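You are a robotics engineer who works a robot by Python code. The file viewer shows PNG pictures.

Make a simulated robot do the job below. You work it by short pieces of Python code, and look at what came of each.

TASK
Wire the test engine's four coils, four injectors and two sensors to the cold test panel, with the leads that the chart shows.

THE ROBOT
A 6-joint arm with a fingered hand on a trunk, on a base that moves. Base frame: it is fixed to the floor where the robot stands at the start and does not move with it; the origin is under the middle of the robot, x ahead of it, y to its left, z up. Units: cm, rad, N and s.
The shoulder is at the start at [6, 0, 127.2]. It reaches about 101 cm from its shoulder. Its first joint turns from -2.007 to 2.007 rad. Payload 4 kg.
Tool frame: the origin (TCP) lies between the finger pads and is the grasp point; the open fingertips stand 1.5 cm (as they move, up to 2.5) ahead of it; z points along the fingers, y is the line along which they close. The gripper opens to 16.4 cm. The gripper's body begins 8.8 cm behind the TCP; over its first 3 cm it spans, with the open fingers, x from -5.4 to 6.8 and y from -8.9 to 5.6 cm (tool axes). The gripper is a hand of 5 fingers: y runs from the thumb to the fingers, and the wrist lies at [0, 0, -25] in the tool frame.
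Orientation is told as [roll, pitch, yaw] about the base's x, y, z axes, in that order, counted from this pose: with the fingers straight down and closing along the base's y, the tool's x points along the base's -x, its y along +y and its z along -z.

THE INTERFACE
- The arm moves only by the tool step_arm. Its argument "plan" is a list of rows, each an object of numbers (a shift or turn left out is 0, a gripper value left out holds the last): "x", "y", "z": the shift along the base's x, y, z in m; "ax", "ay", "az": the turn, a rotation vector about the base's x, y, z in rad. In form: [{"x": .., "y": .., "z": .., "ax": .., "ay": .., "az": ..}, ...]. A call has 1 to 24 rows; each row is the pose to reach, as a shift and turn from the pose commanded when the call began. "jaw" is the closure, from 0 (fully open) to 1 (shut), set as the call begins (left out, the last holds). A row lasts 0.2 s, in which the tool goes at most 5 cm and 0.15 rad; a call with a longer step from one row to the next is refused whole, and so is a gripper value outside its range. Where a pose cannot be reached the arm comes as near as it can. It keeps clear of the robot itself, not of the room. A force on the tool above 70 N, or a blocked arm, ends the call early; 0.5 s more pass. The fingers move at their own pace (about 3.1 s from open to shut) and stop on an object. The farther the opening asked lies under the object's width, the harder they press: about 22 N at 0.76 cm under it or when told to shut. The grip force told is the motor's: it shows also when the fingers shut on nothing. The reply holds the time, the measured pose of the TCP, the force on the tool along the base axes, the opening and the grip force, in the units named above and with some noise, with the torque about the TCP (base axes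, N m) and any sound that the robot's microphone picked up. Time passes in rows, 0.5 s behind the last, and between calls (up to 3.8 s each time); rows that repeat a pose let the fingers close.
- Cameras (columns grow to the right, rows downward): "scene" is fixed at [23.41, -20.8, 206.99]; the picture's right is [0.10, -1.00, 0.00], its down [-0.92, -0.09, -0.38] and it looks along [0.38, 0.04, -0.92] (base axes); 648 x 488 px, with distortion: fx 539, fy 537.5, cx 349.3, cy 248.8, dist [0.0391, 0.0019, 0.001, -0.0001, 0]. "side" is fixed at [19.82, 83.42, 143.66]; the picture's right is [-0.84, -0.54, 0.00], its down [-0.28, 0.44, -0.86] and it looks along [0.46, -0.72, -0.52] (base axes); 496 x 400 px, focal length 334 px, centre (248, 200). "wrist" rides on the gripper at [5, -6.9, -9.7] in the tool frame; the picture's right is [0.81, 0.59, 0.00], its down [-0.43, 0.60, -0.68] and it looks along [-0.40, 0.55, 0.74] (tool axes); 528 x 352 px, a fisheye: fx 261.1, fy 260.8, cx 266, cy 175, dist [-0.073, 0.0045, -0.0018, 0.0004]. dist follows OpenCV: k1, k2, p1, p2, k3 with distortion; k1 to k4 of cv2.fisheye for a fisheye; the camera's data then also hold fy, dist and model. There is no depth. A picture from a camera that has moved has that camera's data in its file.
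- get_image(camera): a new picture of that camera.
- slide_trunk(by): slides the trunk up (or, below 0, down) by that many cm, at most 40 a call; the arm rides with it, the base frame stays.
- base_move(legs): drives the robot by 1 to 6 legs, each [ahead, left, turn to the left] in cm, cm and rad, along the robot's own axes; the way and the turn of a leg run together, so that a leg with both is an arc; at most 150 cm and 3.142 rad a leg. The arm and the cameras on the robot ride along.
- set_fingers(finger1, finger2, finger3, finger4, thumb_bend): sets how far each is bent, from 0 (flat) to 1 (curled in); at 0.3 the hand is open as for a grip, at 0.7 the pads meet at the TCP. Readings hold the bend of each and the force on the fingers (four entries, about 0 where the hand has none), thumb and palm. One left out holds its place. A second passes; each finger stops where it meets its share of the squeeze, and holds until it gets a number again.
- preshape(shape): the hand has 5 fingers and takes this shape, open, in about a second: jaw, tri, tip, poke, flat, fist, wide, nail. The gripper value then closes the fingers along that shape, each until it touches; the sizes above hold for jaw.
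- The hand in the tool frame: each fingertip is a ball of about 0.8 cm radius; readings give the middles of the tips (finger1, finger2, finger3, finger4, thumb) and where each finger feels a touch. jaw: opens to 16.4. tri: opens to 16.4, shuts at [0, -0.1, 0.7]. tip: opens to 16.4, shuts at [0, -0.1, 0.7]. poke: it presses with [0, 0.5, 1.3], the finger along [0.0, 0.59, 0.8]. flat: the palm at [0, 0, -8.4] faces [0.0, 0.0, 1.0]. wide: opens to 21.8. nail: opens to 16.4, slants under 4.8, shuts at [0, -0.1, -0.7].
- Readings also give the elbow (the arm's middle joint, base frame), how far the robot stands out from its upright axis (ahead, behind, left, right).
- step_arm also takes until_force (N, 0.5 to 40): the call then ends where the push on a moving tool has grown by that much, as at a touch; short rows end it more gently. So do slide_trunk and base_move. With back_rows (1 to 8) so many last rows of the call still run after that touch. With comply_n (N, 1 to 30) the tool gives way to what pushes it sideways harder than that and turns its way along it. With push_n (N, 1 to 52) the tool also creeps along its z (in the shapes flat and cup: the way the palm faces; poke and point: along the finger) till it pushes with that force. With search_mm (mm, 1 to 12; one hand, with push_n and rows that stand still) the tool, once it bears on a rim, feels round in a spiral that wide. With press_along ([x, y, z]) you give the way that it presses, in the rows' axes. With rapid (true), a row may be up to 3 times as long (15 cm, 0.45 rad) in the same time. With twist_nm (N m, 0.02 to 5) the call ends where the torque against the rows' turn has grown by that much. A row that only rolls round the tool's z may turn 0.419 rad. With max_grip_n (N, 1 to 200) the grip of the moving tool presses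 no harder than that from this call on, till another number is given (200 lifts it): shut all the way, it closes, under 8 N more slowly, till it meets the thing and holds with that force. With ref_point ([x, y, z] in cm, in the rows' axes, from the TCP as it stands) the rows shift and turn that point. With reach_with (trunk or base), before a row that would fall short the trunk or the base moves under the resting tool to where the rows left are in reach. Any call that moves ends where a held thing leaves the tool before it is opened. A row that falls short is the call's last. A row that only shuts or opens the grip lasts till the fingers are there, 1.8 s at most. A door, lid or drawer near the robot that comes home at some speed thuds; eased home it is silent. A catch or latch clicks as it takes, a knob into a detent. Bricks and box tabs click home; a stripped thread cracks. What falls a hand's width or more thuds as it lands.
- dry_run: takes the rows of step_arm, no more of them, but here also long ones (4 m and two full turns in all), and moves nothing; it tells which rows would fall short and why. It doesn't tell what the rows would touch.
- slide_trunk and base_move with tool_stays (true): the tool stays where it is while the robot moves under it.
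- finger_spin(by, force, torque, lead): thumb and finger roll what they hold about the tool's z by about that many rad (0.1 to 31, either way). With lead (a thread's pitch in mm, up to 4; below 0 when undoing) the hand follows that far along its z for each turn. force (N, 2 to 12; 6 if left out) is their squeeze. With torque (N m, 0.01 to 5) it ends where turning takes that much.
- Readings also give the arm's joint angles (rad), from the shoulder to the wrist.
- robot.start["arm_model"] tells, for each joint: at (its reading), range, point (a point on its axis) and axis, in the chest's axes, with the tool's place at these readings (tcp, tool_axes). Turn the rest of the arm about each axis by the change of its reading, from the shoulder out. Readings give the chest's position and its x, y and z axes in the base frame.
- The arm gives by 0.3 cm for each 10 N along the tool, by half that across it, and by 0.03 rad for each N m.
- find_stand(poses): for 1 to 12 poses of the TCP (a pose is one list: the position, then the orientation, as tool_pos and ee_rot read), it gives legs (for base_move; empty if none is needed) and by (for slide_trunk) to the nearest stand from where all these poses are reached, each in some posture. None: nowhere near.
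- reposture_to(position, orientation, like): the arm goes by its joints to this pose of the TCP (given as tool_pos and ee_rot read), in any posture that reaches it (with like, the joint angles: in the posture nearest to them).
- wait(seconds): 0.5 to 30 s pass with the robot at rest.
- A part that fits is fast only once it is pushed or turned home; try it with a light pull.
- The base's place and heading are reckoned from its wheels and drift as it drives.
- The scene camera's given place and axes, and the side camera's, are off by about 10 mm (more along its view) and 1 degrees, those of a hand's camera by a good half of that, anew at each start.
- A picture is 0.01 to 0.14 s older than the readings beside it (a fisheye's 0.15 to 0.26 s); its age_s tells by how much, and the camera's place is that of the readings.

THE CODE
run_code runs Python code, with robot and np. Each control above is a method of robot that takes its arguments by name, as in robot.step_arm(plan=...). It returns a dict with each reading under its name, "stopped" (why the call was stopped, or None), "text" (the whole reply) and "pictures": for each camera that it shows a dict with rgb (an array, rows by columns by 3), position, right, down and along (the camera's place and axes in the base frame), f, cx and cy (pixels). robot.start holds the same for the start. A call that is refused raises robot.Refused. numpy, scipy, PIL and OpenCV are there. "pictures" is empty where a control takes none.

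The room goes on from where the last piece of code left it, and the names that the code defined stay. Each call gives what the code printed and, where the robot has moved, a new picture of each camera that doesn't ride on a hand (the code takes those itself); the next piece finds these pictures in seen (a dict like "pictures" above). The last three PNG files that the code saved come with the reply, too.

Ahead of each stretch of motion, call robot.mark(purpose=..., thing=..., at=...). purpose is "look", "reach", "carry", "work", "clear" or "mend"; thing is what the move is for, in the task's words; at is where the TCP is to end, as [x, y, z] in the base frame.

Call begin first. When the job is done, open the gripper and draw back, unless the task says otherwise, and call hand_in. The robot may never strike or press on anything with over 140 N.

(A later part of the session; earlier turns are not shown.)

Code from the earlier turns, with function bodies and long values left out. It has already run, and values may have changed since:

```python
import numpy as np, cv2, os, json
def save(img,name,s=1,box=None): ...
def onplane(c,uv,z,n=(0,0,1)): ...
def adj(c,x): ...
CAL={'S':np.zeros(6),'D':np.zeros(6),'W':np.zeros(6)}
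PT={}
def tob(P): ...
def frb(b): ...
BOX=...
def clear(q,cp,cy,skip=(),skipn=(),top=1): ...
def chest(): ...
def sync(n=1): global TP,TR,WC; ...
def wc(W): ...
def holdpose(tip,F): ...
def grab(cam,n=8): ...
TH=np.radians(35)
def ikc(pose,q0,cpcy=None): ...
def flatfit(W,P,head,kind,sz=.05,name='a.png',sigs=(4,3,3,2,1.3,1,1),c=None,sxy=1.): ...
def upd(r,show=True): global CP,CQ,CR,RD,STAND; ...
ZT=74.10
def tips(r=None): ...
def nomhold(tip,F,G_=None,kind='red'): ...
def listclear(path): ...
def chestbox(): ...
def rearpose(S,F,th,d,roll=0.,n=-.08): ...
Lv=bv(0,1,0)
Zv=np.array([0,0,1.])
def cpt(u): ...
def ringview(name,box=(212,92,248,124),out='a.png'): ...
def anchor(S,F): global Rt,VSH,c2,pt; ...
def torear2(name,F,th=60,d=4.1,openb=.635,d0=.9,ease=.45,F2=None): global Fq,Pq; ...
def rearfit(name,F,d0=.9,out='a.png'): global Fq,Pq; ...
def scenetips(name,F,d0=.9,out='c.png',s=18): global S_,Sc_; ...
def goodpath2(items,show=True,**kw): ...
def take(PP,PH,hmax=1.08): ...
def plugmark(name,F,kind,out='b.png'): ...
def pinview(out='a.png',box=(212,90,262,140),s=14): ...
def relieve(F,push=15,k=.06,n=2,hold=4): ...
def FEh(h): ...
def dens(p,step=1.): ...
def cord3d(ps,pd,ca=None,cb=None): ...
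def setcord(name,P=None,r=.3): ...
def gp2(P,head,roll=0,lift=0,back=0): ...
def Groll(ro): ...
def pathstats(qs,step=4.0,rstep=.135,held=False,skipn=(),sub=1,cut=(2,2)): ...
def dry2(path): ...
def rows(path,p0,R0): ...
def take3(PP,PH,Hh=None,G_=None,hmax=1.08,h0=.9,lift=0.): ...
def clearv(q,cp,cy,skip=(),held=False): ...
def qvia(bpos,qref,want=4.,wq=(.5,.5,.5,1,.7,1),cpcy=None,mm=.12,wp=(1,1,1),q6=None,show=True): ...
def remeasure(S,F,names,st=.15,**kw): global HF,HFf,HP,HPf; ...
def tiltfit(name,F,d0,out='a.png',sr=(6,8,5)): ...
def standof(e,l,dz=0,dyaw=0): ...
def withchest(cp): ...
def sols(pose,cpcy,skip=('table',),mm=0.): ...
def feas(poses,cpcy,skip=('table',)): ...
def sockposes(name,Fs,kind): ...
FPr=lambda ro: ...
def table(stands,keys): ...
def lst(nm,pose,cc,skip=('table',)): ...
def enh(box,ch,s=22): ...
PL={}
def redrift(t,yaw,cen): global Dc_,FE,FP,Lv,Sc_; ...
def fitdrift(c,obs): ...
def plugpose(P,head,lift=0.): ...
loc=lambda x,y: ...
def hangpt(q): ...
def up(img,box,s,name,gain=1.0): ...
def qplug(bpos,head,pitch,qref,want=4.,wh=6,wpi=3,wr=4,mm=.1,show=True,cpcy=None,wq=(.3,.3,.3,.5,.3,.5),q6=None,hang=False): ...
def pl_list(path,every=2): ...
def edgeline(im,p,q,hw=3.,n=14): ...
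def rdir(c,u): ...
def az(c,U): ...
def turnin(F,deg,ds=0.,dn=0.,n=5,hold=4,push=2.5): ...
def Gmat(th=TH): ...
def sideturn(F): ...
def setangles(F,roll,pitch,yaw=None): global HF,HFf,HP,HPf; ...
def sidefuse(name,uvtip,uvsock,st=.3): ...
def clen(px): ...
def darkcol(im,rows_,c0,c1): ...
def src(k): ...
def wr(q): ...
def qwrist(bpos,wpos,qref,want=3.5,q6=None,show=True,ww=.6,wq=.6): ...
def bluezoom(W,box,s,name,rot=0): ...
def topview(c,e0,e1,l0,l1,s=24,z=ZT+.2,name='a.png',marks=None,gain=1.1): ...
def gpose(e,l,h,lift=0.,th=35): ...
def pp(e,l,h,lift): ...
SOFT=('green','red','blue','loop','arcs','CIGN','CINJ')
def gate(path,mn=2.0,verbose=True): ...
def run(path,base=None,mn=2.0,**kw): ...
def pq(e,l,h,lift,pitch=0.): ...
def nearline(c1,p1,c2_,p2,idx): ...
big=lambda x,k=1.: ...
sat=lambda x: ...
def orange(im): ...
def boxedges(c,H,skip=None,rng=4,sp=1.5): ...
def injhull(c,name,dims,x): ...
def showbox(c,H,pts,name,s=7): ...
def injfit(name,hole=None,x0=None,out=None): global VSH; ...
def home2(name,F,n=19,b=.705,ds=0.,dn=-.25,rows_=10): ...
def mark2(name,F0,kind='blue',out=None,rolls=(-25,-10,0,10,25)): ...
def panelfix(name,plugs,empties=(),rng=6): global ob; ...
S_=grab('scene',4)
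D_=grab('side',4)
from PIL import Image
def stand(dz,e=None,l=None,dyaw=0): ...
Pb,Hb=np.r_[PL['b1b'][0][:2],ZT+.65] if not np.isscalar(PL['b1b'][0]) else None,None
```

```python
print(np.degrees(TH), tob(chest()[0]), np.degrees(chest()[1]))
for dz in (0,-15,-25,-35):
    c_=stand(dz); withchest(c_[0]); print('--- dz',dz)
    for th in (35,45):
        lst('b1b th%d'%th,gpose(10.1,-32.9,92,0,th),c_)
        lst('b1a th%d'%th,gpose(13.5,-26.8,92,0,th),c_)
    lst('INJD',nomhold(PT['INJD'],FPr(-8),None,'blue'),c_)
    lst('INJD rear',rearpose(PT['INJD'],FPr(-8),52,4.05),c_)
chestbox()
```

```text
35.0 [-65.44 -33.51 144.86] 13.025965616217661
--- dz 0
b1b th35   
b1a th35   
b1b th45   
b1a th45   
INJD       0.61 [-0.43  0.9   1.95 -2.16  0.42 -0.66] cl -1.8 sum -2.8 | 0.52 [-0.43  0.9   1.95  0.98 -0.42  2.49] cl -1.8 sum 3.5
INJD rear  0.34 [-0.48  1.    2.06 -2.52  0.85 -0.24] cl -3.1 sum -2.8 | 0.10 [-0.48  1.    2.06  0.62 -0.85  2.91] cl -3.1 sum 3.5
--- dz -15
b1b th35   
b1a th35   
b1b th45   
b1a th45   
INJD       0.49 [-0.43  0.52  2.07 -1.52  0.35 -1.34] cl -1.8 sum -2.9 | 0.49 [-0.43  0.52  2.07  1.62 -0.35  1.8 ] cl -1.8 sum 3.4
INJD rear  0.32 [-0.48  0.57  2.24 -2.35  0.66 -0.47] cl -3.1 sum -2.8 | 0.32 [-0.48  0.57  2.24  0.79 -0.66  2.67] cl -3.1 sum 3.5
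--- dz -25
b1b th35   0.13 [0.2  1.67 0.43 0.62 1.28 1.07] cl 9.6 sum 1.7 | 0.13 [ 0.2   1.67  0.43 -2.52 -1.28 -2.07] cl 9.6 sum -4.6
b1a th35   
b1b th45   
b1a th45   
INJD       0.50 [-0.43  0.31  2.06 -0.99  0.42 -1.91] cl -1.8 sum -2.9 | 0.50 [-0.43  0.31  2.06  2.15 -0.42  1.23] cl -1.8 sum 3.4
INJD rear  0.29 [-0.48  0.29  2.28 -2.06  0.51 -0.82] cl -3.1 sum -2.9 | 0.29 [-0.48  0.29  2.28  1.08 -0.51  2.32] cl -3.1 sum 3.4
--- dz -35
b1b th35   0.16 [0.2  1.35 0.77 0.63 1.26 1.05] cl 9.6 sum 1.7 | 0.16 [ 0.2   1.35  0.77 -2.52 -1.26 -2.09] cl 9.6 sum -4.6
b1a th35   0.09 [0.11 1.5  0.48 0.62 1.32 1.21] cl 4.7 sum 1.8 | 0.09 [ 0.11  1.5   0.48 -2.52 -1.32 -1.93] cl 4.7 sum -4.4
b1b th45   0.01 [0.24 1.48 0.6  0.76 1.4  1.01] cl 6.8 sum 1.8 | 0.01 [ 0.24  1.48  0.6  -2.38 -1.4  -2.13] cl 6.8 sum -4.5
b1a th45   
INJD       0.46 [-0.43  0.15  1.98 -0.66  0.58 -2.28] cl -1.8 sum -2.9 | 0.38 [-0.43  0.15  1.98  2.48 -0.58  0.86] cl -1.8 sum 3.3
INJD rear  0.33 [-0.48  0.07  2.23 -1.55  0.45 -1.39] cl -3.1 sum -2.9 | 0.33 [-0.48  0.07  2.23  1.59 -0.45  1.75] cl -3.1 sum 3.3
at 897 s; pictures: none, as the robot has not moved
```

```python
for dz in (-38,-40,-45):
    c_=stand(dz); withchest(c_[0]); print('--- dz',dz)
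    for th in (30,35):
        lst('b1b th%d'%th,gpose(10.1,-32.9,92,0,th),c_)
        lst('b1a th%d'%th,gpose(13.5,-26.8,92,0,th),c_)
    lst('b1a h80',gpose(13.5,-26.8,82,0,35),c_)
    lst('b1a lift4',gpose(13.5,-26.8,92,4,35),c_)
    sk=('table',)+tuple(k for k in BOX if k.startswith(SOFT) or k.startswith('P'))
    lst('INJD',nomhold(PT['INJD'],FPr(-8),None,'blue'),c_,sk)
    lst('INJD rear',rearpose(PT['INJD'],FPr(-8),52,4.05),c_,sk)
    lst('i2',nomhold(PT['i2'],FEh(0),None,'blue'),c_,sk)
chestbox()
print([ (k,RD[k]) for k in RD if k in ('trunk travel','stands out','bend')])
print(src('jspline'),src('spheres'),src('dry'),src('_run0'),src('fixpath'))
```

```text
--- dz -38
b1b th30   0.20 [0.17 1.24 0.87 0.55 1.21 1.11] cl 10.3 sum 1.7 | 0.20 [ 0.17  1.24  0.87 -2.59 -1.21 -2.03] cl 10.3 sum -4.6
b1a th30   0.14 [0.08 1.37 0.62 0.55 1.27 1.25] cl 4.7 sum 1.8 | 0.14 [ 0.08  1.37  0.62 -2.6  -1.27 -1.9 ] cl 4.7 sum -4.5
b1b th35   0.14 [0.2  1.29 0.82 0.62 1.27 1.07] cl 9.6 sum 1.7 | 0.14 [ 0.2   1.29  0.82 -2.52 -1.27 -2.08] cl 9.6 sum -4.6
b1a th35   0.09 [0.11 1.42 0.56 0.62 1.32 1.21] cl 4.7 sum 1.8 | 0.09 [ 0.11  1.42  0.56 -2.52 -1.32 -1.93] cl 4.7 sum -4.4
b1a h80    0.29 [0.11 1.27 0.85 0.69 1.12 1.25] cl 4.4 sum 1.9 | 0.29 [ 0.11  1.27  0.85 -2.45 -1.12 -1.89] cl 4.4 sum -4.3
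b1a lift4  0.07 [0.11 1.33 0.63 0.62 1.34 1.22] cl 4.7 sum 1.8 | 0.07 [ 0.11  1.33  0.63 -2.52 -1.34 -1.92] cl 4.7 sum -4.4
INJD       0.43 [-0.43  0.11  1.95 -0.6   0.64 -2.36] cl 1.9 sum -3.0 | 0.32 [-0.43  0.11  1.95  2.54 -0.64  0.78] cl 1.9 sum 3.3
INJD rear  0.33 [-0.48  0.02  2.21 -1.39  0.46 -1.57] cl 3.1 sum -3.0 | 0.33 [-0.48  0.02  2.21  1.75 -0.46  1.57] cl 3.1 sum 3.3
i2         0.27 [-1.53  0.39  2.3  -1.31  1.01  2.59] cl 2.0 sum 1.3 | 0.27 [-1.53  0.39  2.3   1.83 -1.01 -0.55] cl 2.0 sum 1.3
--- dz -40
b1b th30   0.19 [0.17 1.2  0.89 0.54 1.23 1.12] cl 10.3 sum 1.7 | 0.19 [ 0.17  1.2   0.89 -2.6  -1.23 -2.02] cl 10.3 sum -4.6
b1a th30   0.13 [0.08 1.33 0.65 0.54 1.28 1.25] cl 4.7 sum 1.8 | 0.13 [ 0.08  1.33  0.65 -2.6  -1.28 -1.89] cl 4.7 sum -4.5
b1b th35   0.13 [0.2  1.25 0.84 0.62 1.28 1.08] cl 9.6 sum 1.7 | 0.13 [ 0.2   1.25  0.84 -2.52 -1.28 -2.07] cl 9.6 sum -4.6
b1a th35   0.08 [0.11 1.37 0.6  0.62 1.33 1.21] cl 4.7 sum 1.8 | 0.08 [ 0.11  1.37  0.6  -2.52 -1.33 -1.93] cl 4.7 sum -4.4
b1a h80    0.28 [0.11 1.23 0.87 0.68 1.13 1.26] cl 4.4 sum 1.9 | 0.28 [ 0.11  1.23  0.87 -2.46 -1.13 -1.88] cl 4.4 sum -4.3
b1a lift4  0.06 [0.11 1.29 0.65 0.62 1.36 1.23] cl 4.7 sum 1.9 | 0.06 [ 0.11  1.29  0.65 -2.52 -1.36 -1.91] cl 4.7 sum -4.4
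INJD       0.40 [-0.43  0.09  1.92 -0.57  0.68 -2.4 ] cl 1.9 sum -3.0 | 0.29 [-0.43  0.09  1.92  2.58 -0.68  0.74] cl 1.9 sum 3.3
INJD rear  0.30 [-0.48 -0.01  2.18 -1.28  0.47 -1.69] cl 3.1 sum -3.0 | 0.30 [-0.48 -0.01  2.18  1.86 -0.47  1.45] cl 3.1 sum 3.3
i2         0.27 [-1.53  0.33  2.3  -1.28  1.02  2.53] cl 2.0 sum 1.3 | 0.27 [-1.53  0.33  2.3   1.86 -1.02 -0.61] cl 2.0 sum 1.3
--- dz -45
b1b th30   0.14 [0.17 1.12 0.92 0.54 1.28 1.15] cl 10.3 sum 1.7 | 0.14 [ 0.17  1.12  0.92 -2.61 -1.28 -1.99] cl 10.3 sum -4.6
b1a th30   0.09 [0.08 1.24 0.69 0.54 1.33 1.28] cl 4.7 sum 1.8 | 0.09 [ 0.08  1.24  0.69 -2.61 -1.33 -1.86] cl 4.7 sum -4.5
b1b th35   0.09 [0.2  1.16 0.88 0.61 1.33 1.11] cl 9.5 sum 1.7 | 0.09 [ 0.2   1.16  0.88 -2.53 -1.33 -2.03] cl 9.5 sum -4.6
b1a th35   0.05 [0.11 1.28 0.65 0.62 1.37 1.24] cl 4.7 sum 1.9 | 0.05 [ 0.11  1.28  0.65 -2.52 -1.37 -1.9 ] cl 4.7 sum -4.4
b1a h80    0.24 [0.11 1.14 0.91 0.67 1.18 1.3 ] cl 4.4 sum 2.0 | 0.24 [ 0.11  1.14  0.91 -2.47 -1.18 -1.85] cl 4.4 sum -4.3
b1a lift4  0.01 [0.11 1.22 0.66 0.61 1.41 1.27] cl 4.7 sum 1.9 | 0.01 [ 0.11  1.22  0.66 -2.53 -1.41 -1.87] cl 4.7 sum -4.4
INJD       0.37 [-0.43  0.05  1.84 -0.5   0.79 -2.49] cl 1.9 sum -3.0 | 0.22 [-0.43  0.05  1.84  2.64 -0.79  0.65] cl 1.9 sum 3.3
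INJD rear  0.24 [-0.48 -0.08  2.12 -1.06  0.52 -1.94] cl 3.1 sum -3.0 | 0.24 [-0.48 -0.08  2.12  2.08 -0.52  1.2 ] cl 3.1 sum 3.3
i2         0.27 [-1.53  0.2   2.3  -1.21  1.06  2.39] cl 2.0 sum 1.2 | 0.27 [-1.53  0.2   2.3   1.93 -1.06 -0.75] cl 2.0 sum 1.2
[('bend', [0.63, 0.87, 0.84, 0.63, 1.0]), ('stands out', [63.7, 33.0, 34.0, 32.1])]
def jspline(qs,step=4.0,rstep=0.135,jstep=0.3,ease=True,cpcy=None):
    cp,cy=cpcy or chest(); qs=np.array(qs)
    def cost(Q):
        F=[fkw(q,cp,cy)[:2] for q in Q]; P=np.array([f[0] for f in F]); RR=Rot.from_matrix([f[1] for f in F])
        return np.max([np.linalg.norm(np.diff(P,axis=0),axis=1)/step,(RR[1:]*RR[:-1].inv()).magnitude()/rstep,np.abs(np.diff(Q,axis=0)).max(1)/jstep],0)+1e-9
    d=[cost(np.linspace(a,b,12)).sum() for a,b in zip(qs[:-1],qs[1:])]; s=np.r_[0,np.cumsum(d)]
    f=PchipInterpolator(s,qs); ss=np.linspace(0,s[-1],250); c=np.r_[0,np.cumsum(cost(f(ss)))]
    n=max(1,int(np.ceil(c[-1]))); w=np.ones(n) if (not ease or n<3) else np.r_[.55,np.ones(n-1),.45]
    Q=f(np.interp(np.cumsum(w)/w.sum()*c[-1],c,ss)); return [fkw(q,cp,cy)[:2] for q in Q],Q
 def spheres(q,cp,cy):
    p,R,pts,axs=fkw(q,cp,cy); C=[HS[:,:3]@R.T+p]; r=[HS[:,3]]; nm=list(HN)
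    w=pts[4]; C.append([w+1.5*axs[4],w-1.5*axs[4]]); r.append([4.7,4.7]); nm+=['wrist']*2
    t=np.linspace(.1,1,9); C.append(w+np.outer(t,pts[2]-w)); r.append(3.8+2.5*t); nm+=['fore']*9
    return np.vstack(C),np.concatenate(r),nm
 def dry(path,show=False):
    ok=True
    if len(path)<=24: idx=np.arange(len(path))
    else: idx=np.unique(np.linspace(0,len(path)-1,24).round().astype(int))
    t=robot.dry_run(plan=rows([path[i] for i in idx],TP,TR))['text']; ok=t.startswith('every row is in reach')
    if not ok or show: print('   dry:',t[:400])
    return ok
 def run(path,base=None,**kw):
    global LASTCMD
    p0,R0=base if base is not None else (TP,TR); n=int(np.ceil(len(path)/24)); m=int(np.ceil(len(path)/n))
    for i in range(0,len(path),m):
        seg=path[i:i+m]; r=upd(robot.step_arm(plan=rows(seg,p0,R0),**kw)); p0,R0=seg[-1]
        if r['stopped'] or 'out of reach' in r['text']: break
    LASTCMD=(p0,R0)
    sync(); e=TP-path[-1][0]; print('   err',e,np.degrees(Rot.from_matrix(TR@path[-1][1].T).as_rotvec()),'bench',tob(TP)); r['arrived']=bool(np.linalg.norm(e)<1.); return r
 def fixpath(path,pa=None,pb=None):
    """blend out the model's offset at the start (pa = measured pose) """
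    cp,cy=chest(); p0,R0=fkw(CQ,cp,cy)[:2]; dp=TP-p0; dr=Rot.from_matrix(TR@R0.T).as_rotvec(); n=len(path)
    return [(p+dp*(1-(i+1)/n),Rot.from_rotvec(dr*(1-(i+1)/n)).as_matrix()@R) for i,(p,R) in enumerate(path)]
at 897 s; pictures: none, as the robot has not moved
```

```python
F=FPr(-5)
q1=ikc((TP-F[:,0]*2+Zv*3.5,TR),CQ)
DZ=-35
gp=gpose(9.6,-36.5,90,6,35); gp_hi=(gp[0]-Zv*DZ,gp[1])
qE=ikc(gp_hi,[0.2,1.3,.8,.62,1.27,1.07]); print(qE,clear(qE,*chest()))
v1=qvia([-12,-17,115.5],[-.48,.8,2.1,.8,-.55,2.6],q6=-.3)
v2=qvia([-11,-32,118],[-.2,.8,1.9,.7,.15,2.0],q6=.15)
v3=qvia([0,-39,118],[.1,1.0,1.35,.65,.8,1.45],q6=.3)
path=goodpath2([q1,v1,v2,v3,qE]); listclear(path); gate(path)
cp,cy=chest()
for dz in range(0,-36,-5):
    withchest(cp+Zv*dz); print(dz,clear(qE,cp+Zv*dz,cy,top=2))
chestbox()
```

```text
[0.25 1.22 0.87 0.61 1.29 1.06] (7.3, 'frameR', 'wrist')
   via [-12.  -17.  115.5] [-0.54  0.58  2.33  0.81 -0.56  2.6 ] (6.5, 'arcs', 'f4tip') plug dir [0.98 0.16 0.1 ] from i1 48
   via [-11. -32. 118.] [0.02 0.43 2.23 0.69 0.21 2.  ] (10.3, 'panel', 'f1tip') plug dir [ 0.88  0.41 -0.26] from i1 61
   via [  0. -39. 118.] [0.27 0.81 1.56 0.63 0.9  1.45] (8.9, 'panel', 'f4tip') plug dir [ 0.5   0.85 -0.15] from i1 71
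rows 20 margin 0.12 dq 0.19 q end [0.25 1.22 0.87 0.61 1.29 1.06] min clear [(-1.7, 'arcs', 'f3pip', 0), (1.3, 'arcs', 'f3pip', 1)] end (7.3, 'frameR', 'wrist', 19)
   way [[-5, -7, 107], [-9, -11, 112], [-12, -17, 115], [-10, -23, 116], [-10, -30, 117], [-10, -34, 118], [-5, -37, 118], [1, -39, 118], [5, -39, 118], [9, -38, 117]] min|j6| 0.062 dry True
0 [ -5.  -7. 107.] [-0.69  0.98  1.93  0.9  -0.75  2.8 ] [(-1.7, 'arcs', 'f3pip'), (1.3, 'PINJB', 'f1tip')]
2 [ -9. -11. 112.] [-0.66  0.78  2.14  0.88 -0.72  2.75] [(3.3, 'arcs', 'f3pip'), (5.6, 'PINJB', 'f4tip')]
4 [-12. -17. 115.] [-0.55  0.6   2.33  0.81 -0.59  2.63] [(5.9, 'arcs', 'f4tip'), (9.2, 'CINJC', 'f4tip')]
6 [-10. -23. 116.] [-0.31  0.49  2.31  0.74 -0.29  2.39] [(7.8, 'panel', 'f1tip'), (7.9, 'arcs', 'f4tip')]
8 [-10. -30. 117.] [-0.06  0.44  2.26  0.73  0.06  2.08] [(9.1, 'panel', 'f1tip'), (10.9, 'ch1', 'thpip')]
10 [-10. -34. 118.] [0.11 0.47 2.13 0.67 0.39 1.85] [(10.4, 'panel', 'f1tip'), (12.2, 'ch1', 'thpip')]
12 [ -5. -37. 118.] [0.23 0.65 1.83 0.64 0.69 1.62] [(8.9, 'panel', 'f4tip'), (11.4, 'ch1', 'f4tip')]
14 [  1. -39. 118.] [0.27 0.83 1.53 0.63 0.92 1.43] [(8.9, 'panel', 'f4tip'), (11.4, 'ch1', 'f4tip')]
16 [  5. -39. 118.] [0.27 0.99 1.25 0.62 1.11 1.26] [(8.9, 'panel', 'f4tip'), (11.3, 'ch1', 'f4tip')]
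18 [  9. -38. 117.] [0.26 1.18 0.94 0.61 1.27 1.1 ] [(7.9, 'frameR', 'wrist'), (8.5, 'panel', 'f4tip')]
   gate (5.3, (7.3, 'frameR', 'wrist'), 19)
0 [(7.3, 'frameR', 'wrist'), (8.3, 'panel', 'f4tip')]
-5 [(7.3, 'frameR', 'wrist'), (8.2, 'panel', 'f4tip')]
-10 [(7.3, 'frameR', 'wrist'), (8.2, 'panel', 'f4tip')]
-15 [(7.3, 'frameR', 'wrist'), (8.2, 'panel', 'f4tip')]
-20 [(7.3, 'frameR', 'wrist'), (8.4, 'panel', 'cam')]
-25 [(7.3, 'frameR', 'wrist'), (8.4, 'panel', 'cam')]
-30 [(7.3, 'frameR', 'wrist'), (8.6, 'panel', 'cam')]
-35 [(6.2, 'table', 'f4tip'), (7.3, 'frameR', 'wrist')]
at 897 s; pictures: scene, side
```

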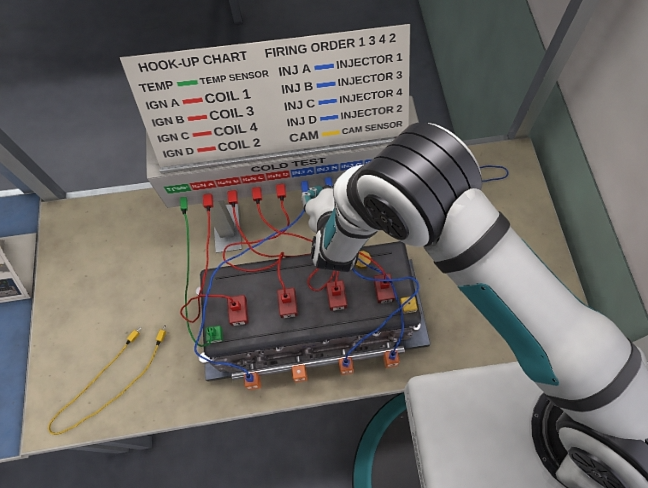

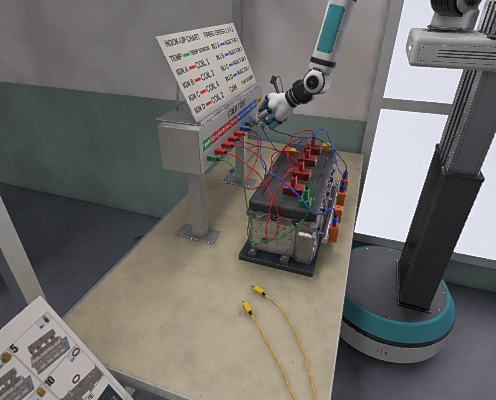

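```python
robot.mark(purpose='reach',thing='last blue lead, plug for INJ D',at=[float(x) for x in gpose(10.1,-32.9,92,0,35)[0]])
r=run(path); print(RD['elbow'] if 'elbow' in RD else '', tob(np.array(RD['elbow'])))
S_=grab('scene',4); Sc_=adj(S_,CAL['S'])
save(WC['rgb'],'c.png') if False else Image.fromarray(np.clip(WC['rgb'],0,255).astype(np.uint8)).resize((1056,704),Image.BICUBIC).save('c.png')
```

```text
gate (5.3, (7.3, 'frameR', 'wrist'), 19)
t=901.4 q [0.25 1.21 0.88 0.61 1.3  1.06] stop:  ['stops so far: 1']
   err [-0.07 -0.23 -0.04] [-0.03  0.34  0.46] bench [  9.48 -37.95 116.44]
[65.64, -52.27, 153.86] [-26.39 -42.65 153.86]
at 901 s; pictures: scene, side, c.png
```

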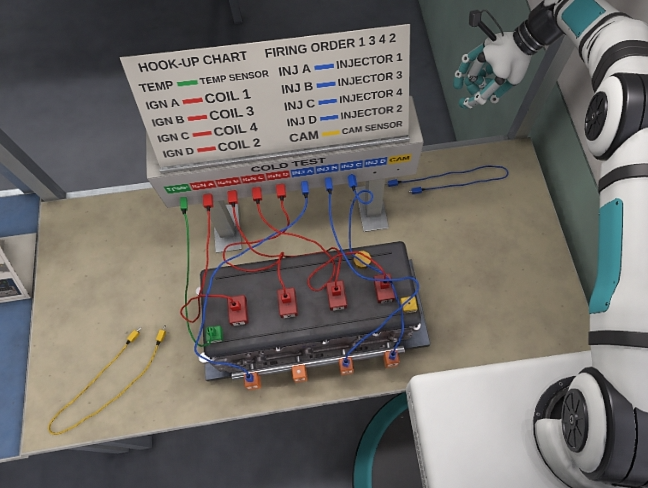

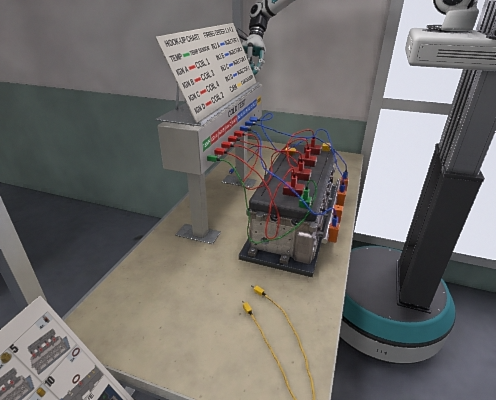

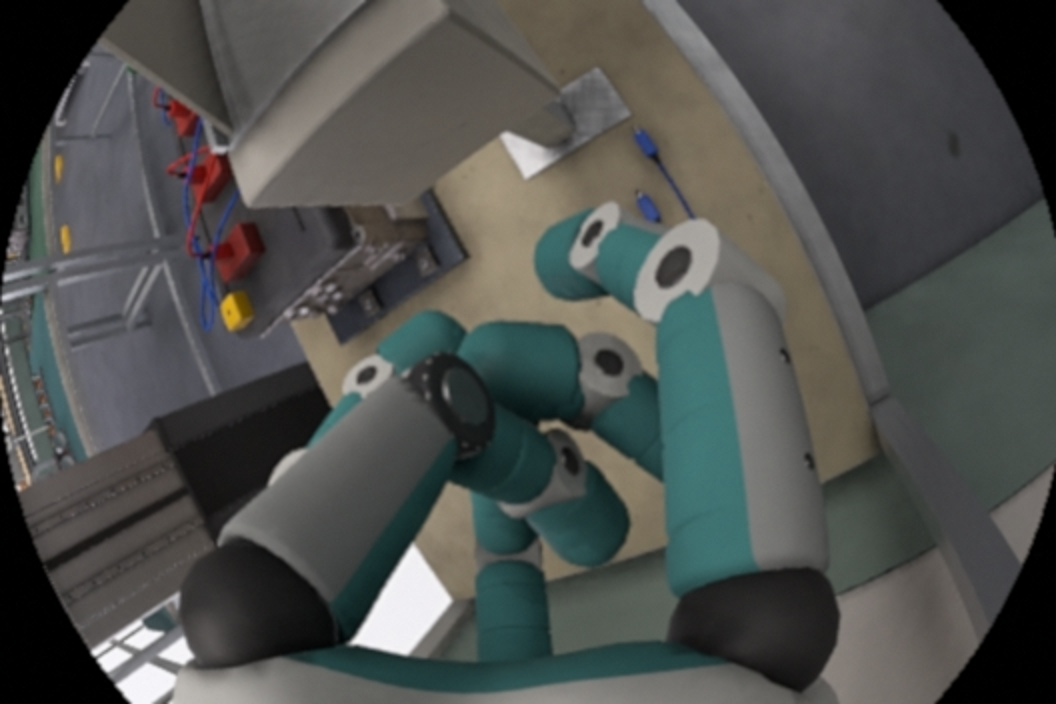

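```python
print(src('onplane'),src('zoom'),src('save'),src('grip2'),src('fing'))
for z in (128,132.8,136):
    print(z,[tob(onplane(Sc_,np.array(u,float),z)).round(1) for u in ((410,377),(588,352))])
SREF2=S_; DREF2=grab('side',4)
PP,PH=flatfit(None,PL['b1b'][1],PL['b1b'][2],'blue',c=Sc_)
im=np.clip(S_['rgb'],0,255).astype(np.uint8)
Image.fromarray(im[160:400,290:470]).resize((900,1200),Image.BICUBIC).save('b.png')
```

```text
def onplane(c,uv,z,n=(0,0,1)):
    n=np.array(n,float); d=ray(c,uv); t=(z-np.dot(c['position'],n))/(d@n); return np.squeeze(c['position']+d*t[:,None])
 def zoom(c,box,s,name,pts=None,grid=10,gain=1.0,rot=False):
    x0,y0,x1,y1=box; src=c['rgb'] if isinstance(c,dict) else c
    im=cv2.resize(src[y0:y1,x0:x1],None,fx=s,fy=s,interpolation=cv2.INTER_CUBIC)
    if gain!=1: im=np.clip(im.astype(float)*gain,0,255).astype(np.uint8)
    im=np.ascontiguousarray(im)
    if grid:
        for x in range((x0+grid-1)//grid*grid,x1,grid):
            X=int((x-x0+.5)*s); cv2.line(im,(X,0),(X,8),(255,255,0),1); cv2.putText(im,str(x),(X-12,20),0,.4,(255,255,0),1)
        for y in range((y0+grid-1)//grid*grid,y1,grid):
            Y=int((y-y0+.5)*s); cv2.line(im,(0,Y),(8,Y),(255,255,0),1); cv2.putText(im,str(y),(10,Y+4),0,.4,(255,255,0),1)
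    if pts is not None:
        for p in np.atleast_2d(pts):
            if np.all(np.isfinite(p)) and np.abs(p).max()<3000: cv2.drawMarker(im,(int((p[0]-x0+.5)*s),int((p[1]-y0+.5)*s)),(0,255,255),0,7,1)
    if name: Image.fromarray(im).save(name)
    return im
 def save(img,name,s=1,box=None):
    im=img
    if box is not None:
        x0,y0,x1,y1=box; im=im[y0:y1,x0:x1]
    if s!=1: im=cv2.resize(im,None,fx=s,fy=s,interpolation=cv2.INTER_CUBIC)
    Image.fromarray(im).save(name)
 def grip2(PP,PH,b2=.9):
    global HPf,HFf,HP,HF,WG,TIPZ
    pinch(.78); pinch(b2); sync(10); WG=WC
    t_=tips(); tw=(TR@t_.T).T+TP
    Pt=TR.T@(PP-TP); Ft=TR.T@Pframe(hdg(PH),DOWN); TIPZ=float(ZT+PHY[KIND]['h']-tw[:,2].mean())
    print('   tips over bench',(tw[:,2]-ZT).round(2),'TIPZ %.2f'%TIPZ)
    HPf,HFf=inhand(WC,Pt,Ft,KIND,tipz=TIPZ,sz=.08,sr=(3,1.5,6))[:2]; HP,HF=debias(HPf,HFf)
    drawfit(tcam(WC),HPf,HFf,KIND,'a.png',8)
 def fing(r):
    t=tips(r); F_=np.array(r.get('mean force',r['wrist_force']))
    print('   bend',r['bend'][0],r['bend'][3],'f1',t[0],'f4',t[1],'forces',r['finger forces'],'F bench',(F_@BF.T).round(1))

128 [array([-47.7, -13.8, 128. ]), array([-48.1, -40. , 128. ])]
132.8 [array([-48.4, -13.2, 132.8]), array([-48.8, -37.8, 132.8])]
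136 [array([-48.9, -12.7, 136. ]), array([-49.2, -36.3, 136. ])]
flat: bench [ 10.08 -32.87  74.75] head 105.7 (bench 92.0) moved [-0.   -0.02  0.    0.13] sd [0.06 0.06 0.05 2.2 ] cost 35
at 901 s; pictures: a.png, b.png
```

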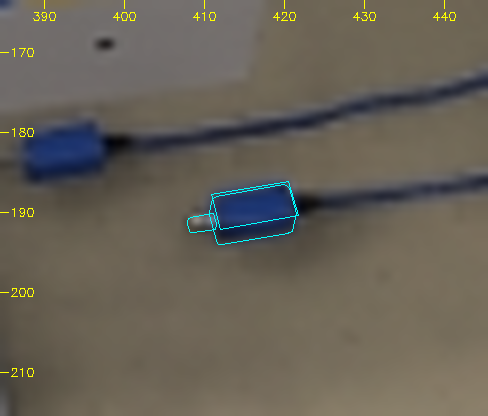

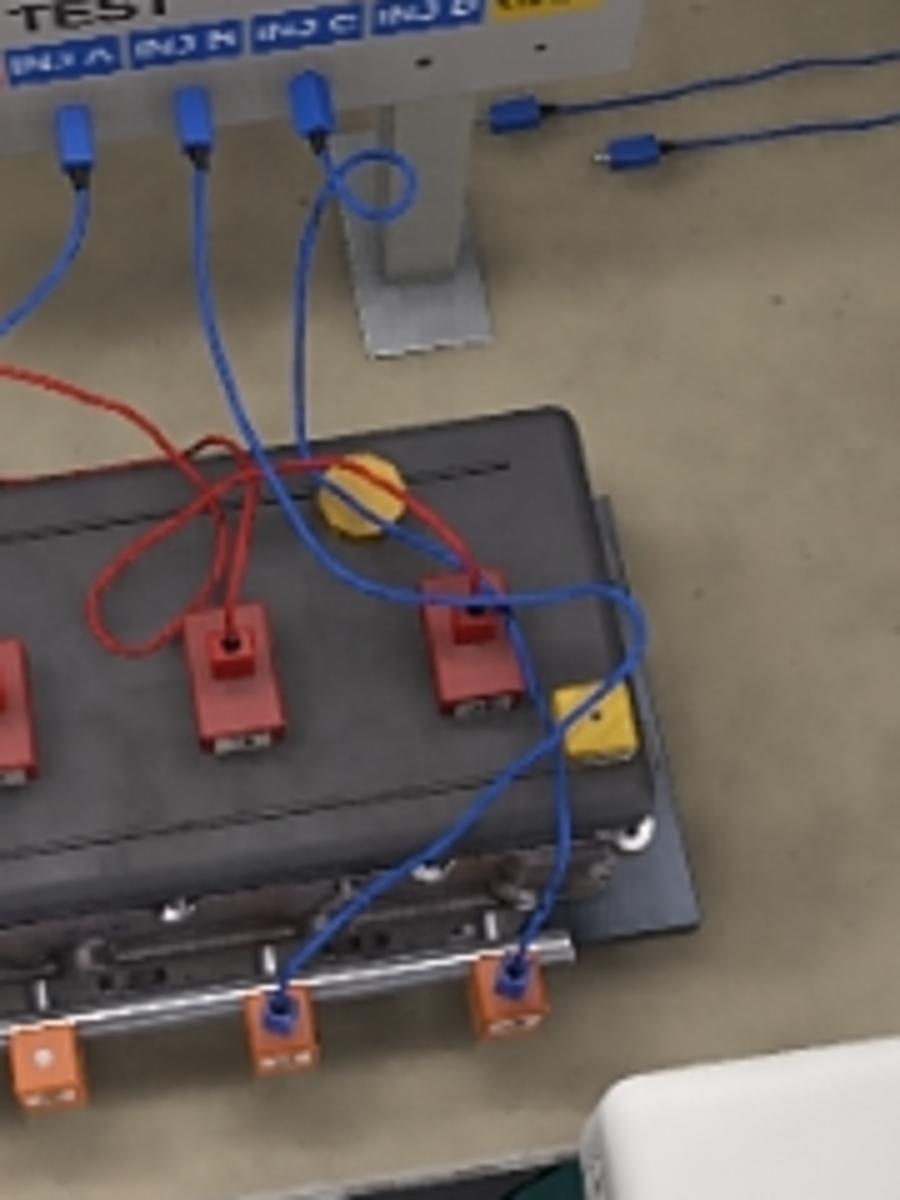

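```python
def chestbox():
    b=tob(chest()[0]); BOX['chest']=([b[0]-20,b[1]-20,b[2]-20],[b[0]+17,b[1]+20,b[2]-12])
def withchest(cp):
    b=tob(cp); BOX['chest']=([b[0]-20,b[1]-20,b[2]-20],[b[0]+17,b[1]+20,b[2]-12])
r=upd(robot.slide_trunk(by=-35)); chestbox(); cc=chest(); sync(6); print(tob(TP),tob(cc[0]))
PP,PH=flatfit(WC,PP,PH,'blue')
save(WC['rgb'],'c.png',2)
```

```text
t=907.2 q [0.25 1.21 0.88 0.61 1.3  1.06] stop:  ['stops so far: 1']
[  9.55 -37.92  81.47] [-65.38 -33.85 109.85]
flat: bench [ 10.35 -32.84  74.75] head 105.8 (bench 92.1) moved [0.25 0.09 0.   0.12] sd [0.02 0.02 0.05 0.52] cost 20
at 907 s; pictures: scene, side, a.png, c.png
```

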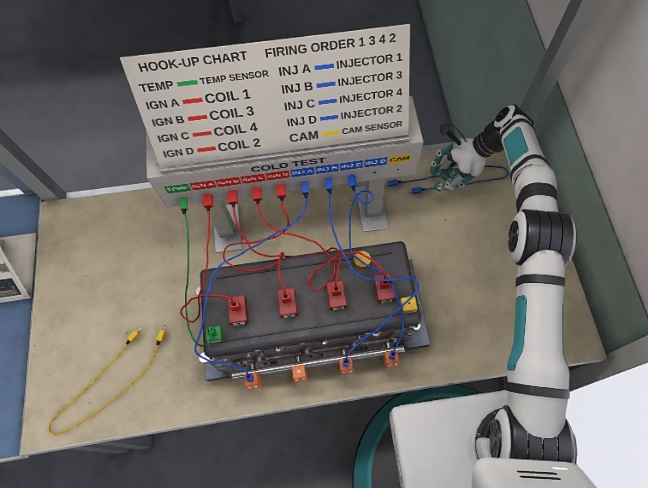

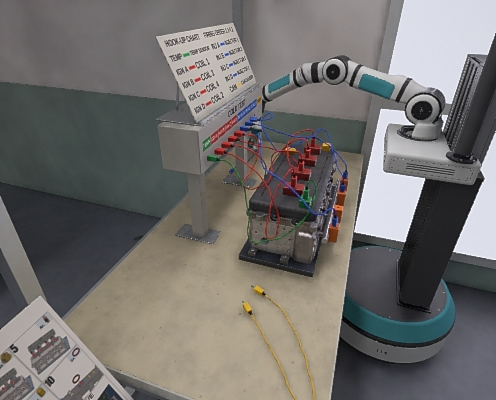

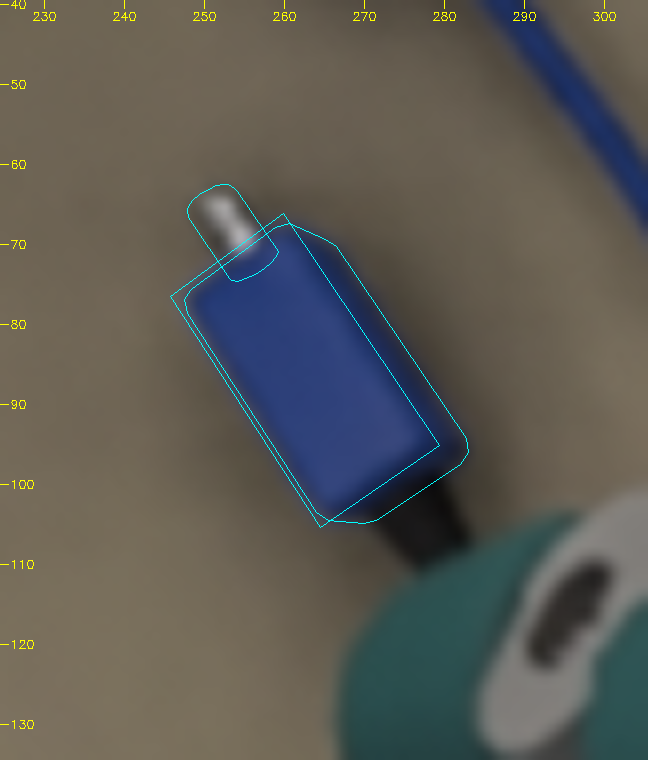

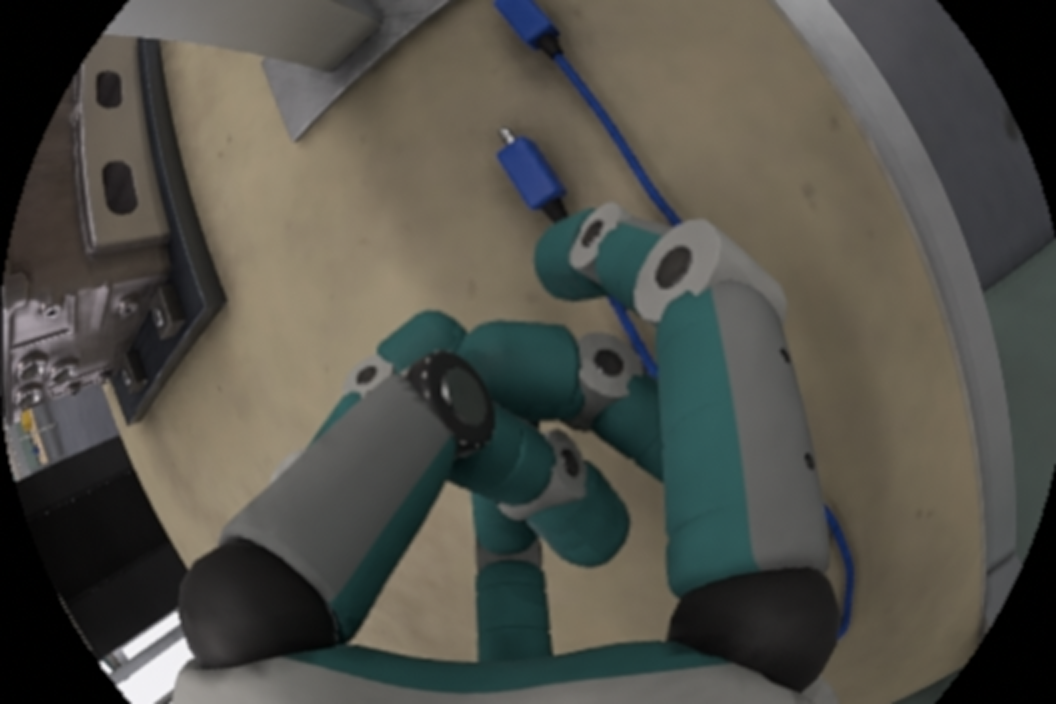

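```python
c=wc(WC); print([tob(onplane(c,np.array(u,float),ZT+.17)).round(1) for u in ((300,56),(320,85),(338,110))], tips())
KIND='blue'
PP,PH=take3(PP,PH)
save(WC['rgb'],'c.png',2)
```

```text
[array([ 13.8, -32.1,  74.3]), array([ 13.9, -34.9,  74.3]), array([ 14.1, -37.1,  74.3])] [[ 2.05 -0.78  0.86]
 [-2.15 -0.63  0.89]]
   gate (3.7, (5.7, 'table', 'kn'), 6)
t=909.6 q [0.19 1.33 0.8  0.63 1.24 1.05] stop:  ['stops so far: 1']
   err [-0.14 -0.03  0.12] [-0.26 -0.16  0.03] bench [ 10.25 -34.07  75.6 ]
   bend 0.63 0.63 f1 [ 2.05 -0.78  0.86] f4 [-2.15 -0.63  0.89] forces [0.0, 0.0, 0.0, 0.1, 0.1, 0.0] F bench [-0.6  0.5  0.9]
flat: bench [ 10.34 -32.86  74.75] head 104.1 (bench 90.4) moved [-0.   -0.03  0.   -1.75] sd [0.02 0.01 0.05 0.58] cost 33
   tips in plug frame [[-0.02, 1.92, -0.59], [-0.25, -2.27, -0.47]] over bench [1.24 1.13]
t=910.3 q [0.19 1.35 0.78 0.63 1.25 1.06] stop:  ['stops so far: 1']
   bend 0.63 0.63 f1 [ 2.05 -0.78  0.86] f4 [-2.15 -0.63  0.89] forces [0.0, 0.1, 0.0, 0.1, 0.1, 0.0] F bench [0.6 0.2 0.2]
   bench [ 10.46 -33.92  75.25]
flat: bench [ 10.33 -32.89  74.77] head 105.8 (bench 92.1) moved [ 0.   -0.03  0.02  1.71] sd [0.02 0.01 0.05 0.6 ] cost 29
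t=911.3 q [0.19 1.35 0.78 0.63 1.25 1.06] stop:  ['touch: [[0.58, -0.33, 0.39], -, -, [-0.74, -0.32, 0.58], -]', 'stops so far: 1']
   bend 0.69 0.68 f1 [ 1.16 -0.29  0.66] f4 [-1.34 -0.35  0.85] forces [5.7, 0.0, 0.1, 5.9, 0.0, 0.0] F bench [-0.3  0.2  0.4]
t=912.3 q [0.19 1.35 0.77 0.63 1.25 1.06] stop:  ['touch: [[0.53, -0.19, 0.37], -, -, [-0.86, -0.28, 0.56], -]', 'stops so far: 1']
   bend 0.69 0.69 f1 [ 1.2  -0.14  0.78] f4 [-1.34 -0.35  0.85] forces [7.3, 0.0, 0.0, 7.2, 0.1, 0.0] F bench [-0.1  0.8  0.8]
   tips over bench [0.63 0.69] TIPZ -0.01
in hand: shift [-0.11  0.    0.02] roll,pitch,yaw [-1.5 -0.3 -1.2] sd [0.02, 0.04, 0.07, 1.58, 1.33, 1.28] cost 37 co [-0.31, 0.0] tips [[-0.29, 1.19, 0.01], [-0.03, -1.34, -0.12]]
at 912 s; pictures: scene, side, a.png, c.png
```

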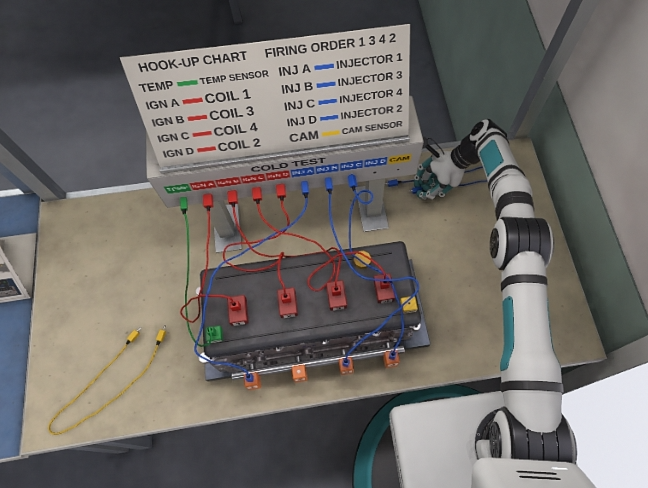

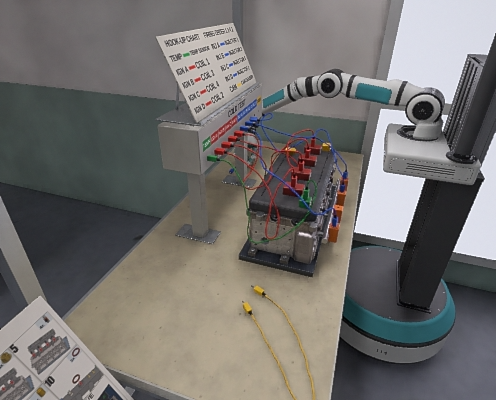

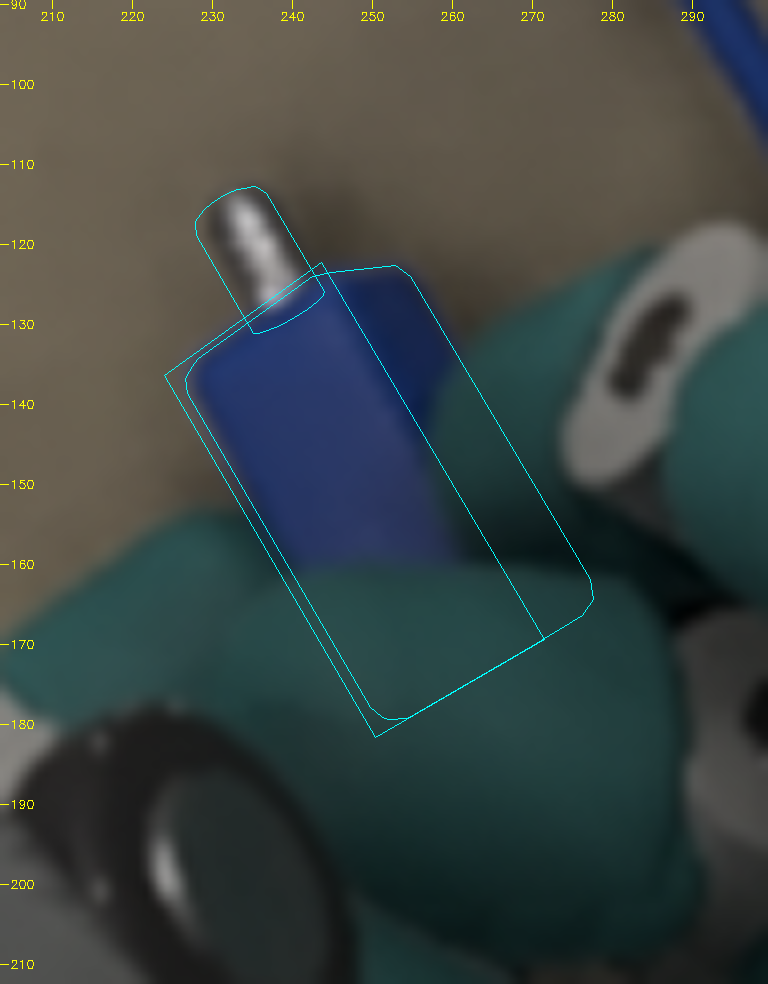

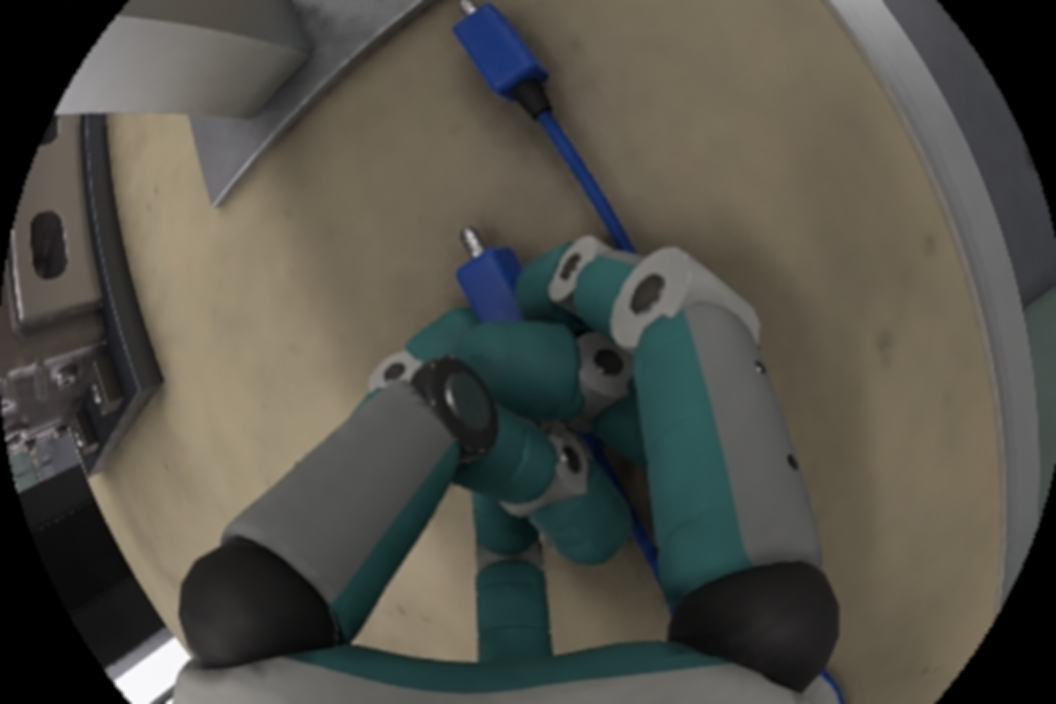

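```python
print([tob(onplane(Sc_,np.array((365.6,197.)),z)).round(1) for z in (98,101,104)])
S=PT['INJD']; F=FPr(-8)
pre=holdpose(S-F[:,0]*2.2+Zv*.1,F); lst('pre',pre,cc)
qP=ikc(pre,[-0.43,0.15,1.98,2.48,-0.58,0.86])
v0=ikc(pq(9.3,-34,90,4),CQ)
v1=qplug([0,-37,86],72,-3,[.2,.85,1.55,.75,.9,1.2],q6=.3)
v2=qplug([-9,-36,98],45,0,[.1,.3,2.15,1.1,.35,1.4],q6=.15)
v3=qplug([-10,-28,107],15,0,[-.15,.05,2.2,1.9,-.3,1.1],q6=-.2)
v4=ikc(holdpose(S-F[:,0]*5+Zv*1.5-Lv*1.5,F),qP)
path=goodpath2([v0,v1,v2,v3,v4,qP]); pl_list(path); gate(path)
```

```text
[array([ -2.1, -15.9,  98. ]), array([ -3.7, -15.6, 101. ]), array([ -5.2, -15.2, 104. ])]
pre        0.43 [-0.45  0.11  2.03 -0.68  0.57 -2.22] cl -2.2 sum -2.9 | 0.40 [-0.45  0.11  2.03  2.46 -0.57  0.92] cl -2.2 sum 3.4
   via [  0. -37.  86.] [0.27 0.74 1.62 0.74 0.92 1.13] (9.2, 'panel', 'cam') head 72 pitch -3 roll -0 hang [ -2.  -43.2  85.5]
   via [ -9. -36.  98.] [0.29 0.19 2.15 0.92 0.71 1.39] (10.3, 'elugs', 'f4tip') head 45 pitch 0 roll 0 hang [-13.6 -40.6  97.4]
   via [-10. -28. 107.] [-0.18 -0.17  2.34  2.76 -0.27  0.27] (5.2, 'arcs', 'f4pip') head 11 pitch 5 roll 10 hang [-16.2 -29.4 106.3]
rows 22 margin 0.10 dq 0.29 q end [-0.45  0.11  2.03  2.46 -0.57  0.92] min clear [(-2.2, 'arcs', 'f3pip', 21), (-1.3, 'arcs', 'f3pip', 20)] end (-2.2, 'arcs', 'f3pip', 21)
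   way [[10, -35, 77], [5, -36, 83], [-1, -37, 87], [-6, -36, 93], [-9, -36, 98], [-5, -36, 104], [-3, -36, 109], [-3, -35, 111], [-8, -30, 109], [-11, -24, 106], [-7, -19, 107]] min|j6| 0.042 dry True
0 [ 10. -35.  77.] [0.2  1.3  0.82 0.63 1.25 1.08] h 91 p -0 r 1 [(2.0, 'table', 'f1tip'), (9.4, 'frameR', 'wrist')]
2 [  5. -36.  83.] [0.24 0.99 1.27 0.68 1.1  1.12] h 81 p -1 r -1 [(7.3, 'table', 'f1tip'), (9.5, 'panel', 'cam')]
4 [ -1. -37.  87.] [0.27 0.69 1.69 0.75 0.89 1.15] h 70 p -3 r -0 [(9.2, 'panel', 'cam'), (11.8, 'table', 'f1tip')]
6 [ -6. -36.  93.] [0.29 0.42 1.96 0.81 0.81 1.28] h 58 p -3 r -1 [(9.2, 'elugs', 'f4tip'), (9.9, 'panel', 'cam')]
8 [ -9. -36.  98.] [0.29 0.18 2.16 0.94 0.69 1.39] h 44 p 1 r 1 [(10.7, 'elugs', 'f4tip'), (10.7, 'engine', 'f4tip')]
10 [ -5. -36. 104.] [0.25 0.07 2.22 1.25 0.54 1.23] h 34 p 11 r 8 [(7.3, 'panel', 'f4tip'), (13.9, 'ch1', 'thpip')]
12 [ -3. -36. 109.] [ 0.18 -0.02  2.27  1.71  0.36  0.96] h 21 p 20 r 12 [(5.5, 'panel', 'f4tip'), (9.9, 'ch1', 'f4dip')]
14 [ -3. -35. 111.] [ 0.05 -0.11  2.31  2.29  0.11  0.59] h 9 p 22 r 12 [(5.1, 'panel', 'f4tip'), (8.4, 'ch1', 'f4dip')]
16 [ -8. -30. 109.] [-0.11 -0.16  2.34  2.72 -0.17  0.3 ] h 9 p 11 r 9 [(6.2, 'panel', 'f4tip'), (7.9, 'arcs', 'f4pip')]
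18 [-11. -24. 106.] [-0.31 -0.12  2.27  2.67 -0.44  0.5 ] h 9 p -0 r 9 [(1.6, 'arcs', 'f4pip'), (7.3, 'CINJC', 'f4dip')]
20 [ -7. -19. 107.] [-0.45  0.06  2.07  2.47 -0.58  0.91] h -0 p 0 r 8 [(-1.3, 'arcs', 'f3pip'), (1.7, 'PINJC', 'f4dip')]
21 [ -5. -18. 106.] [-0.45  0.11  2.03  2.46 -0.57  0.92] h -0 p 0 r 8 [(-2.2, 'arcs', 'f3pip'), (0.5, 'PINJC', 'f4dip')]
   gate (2.9, (4.9, 'ch1', 'cam'), 21)
at 912 s; pictures: scene, side
```

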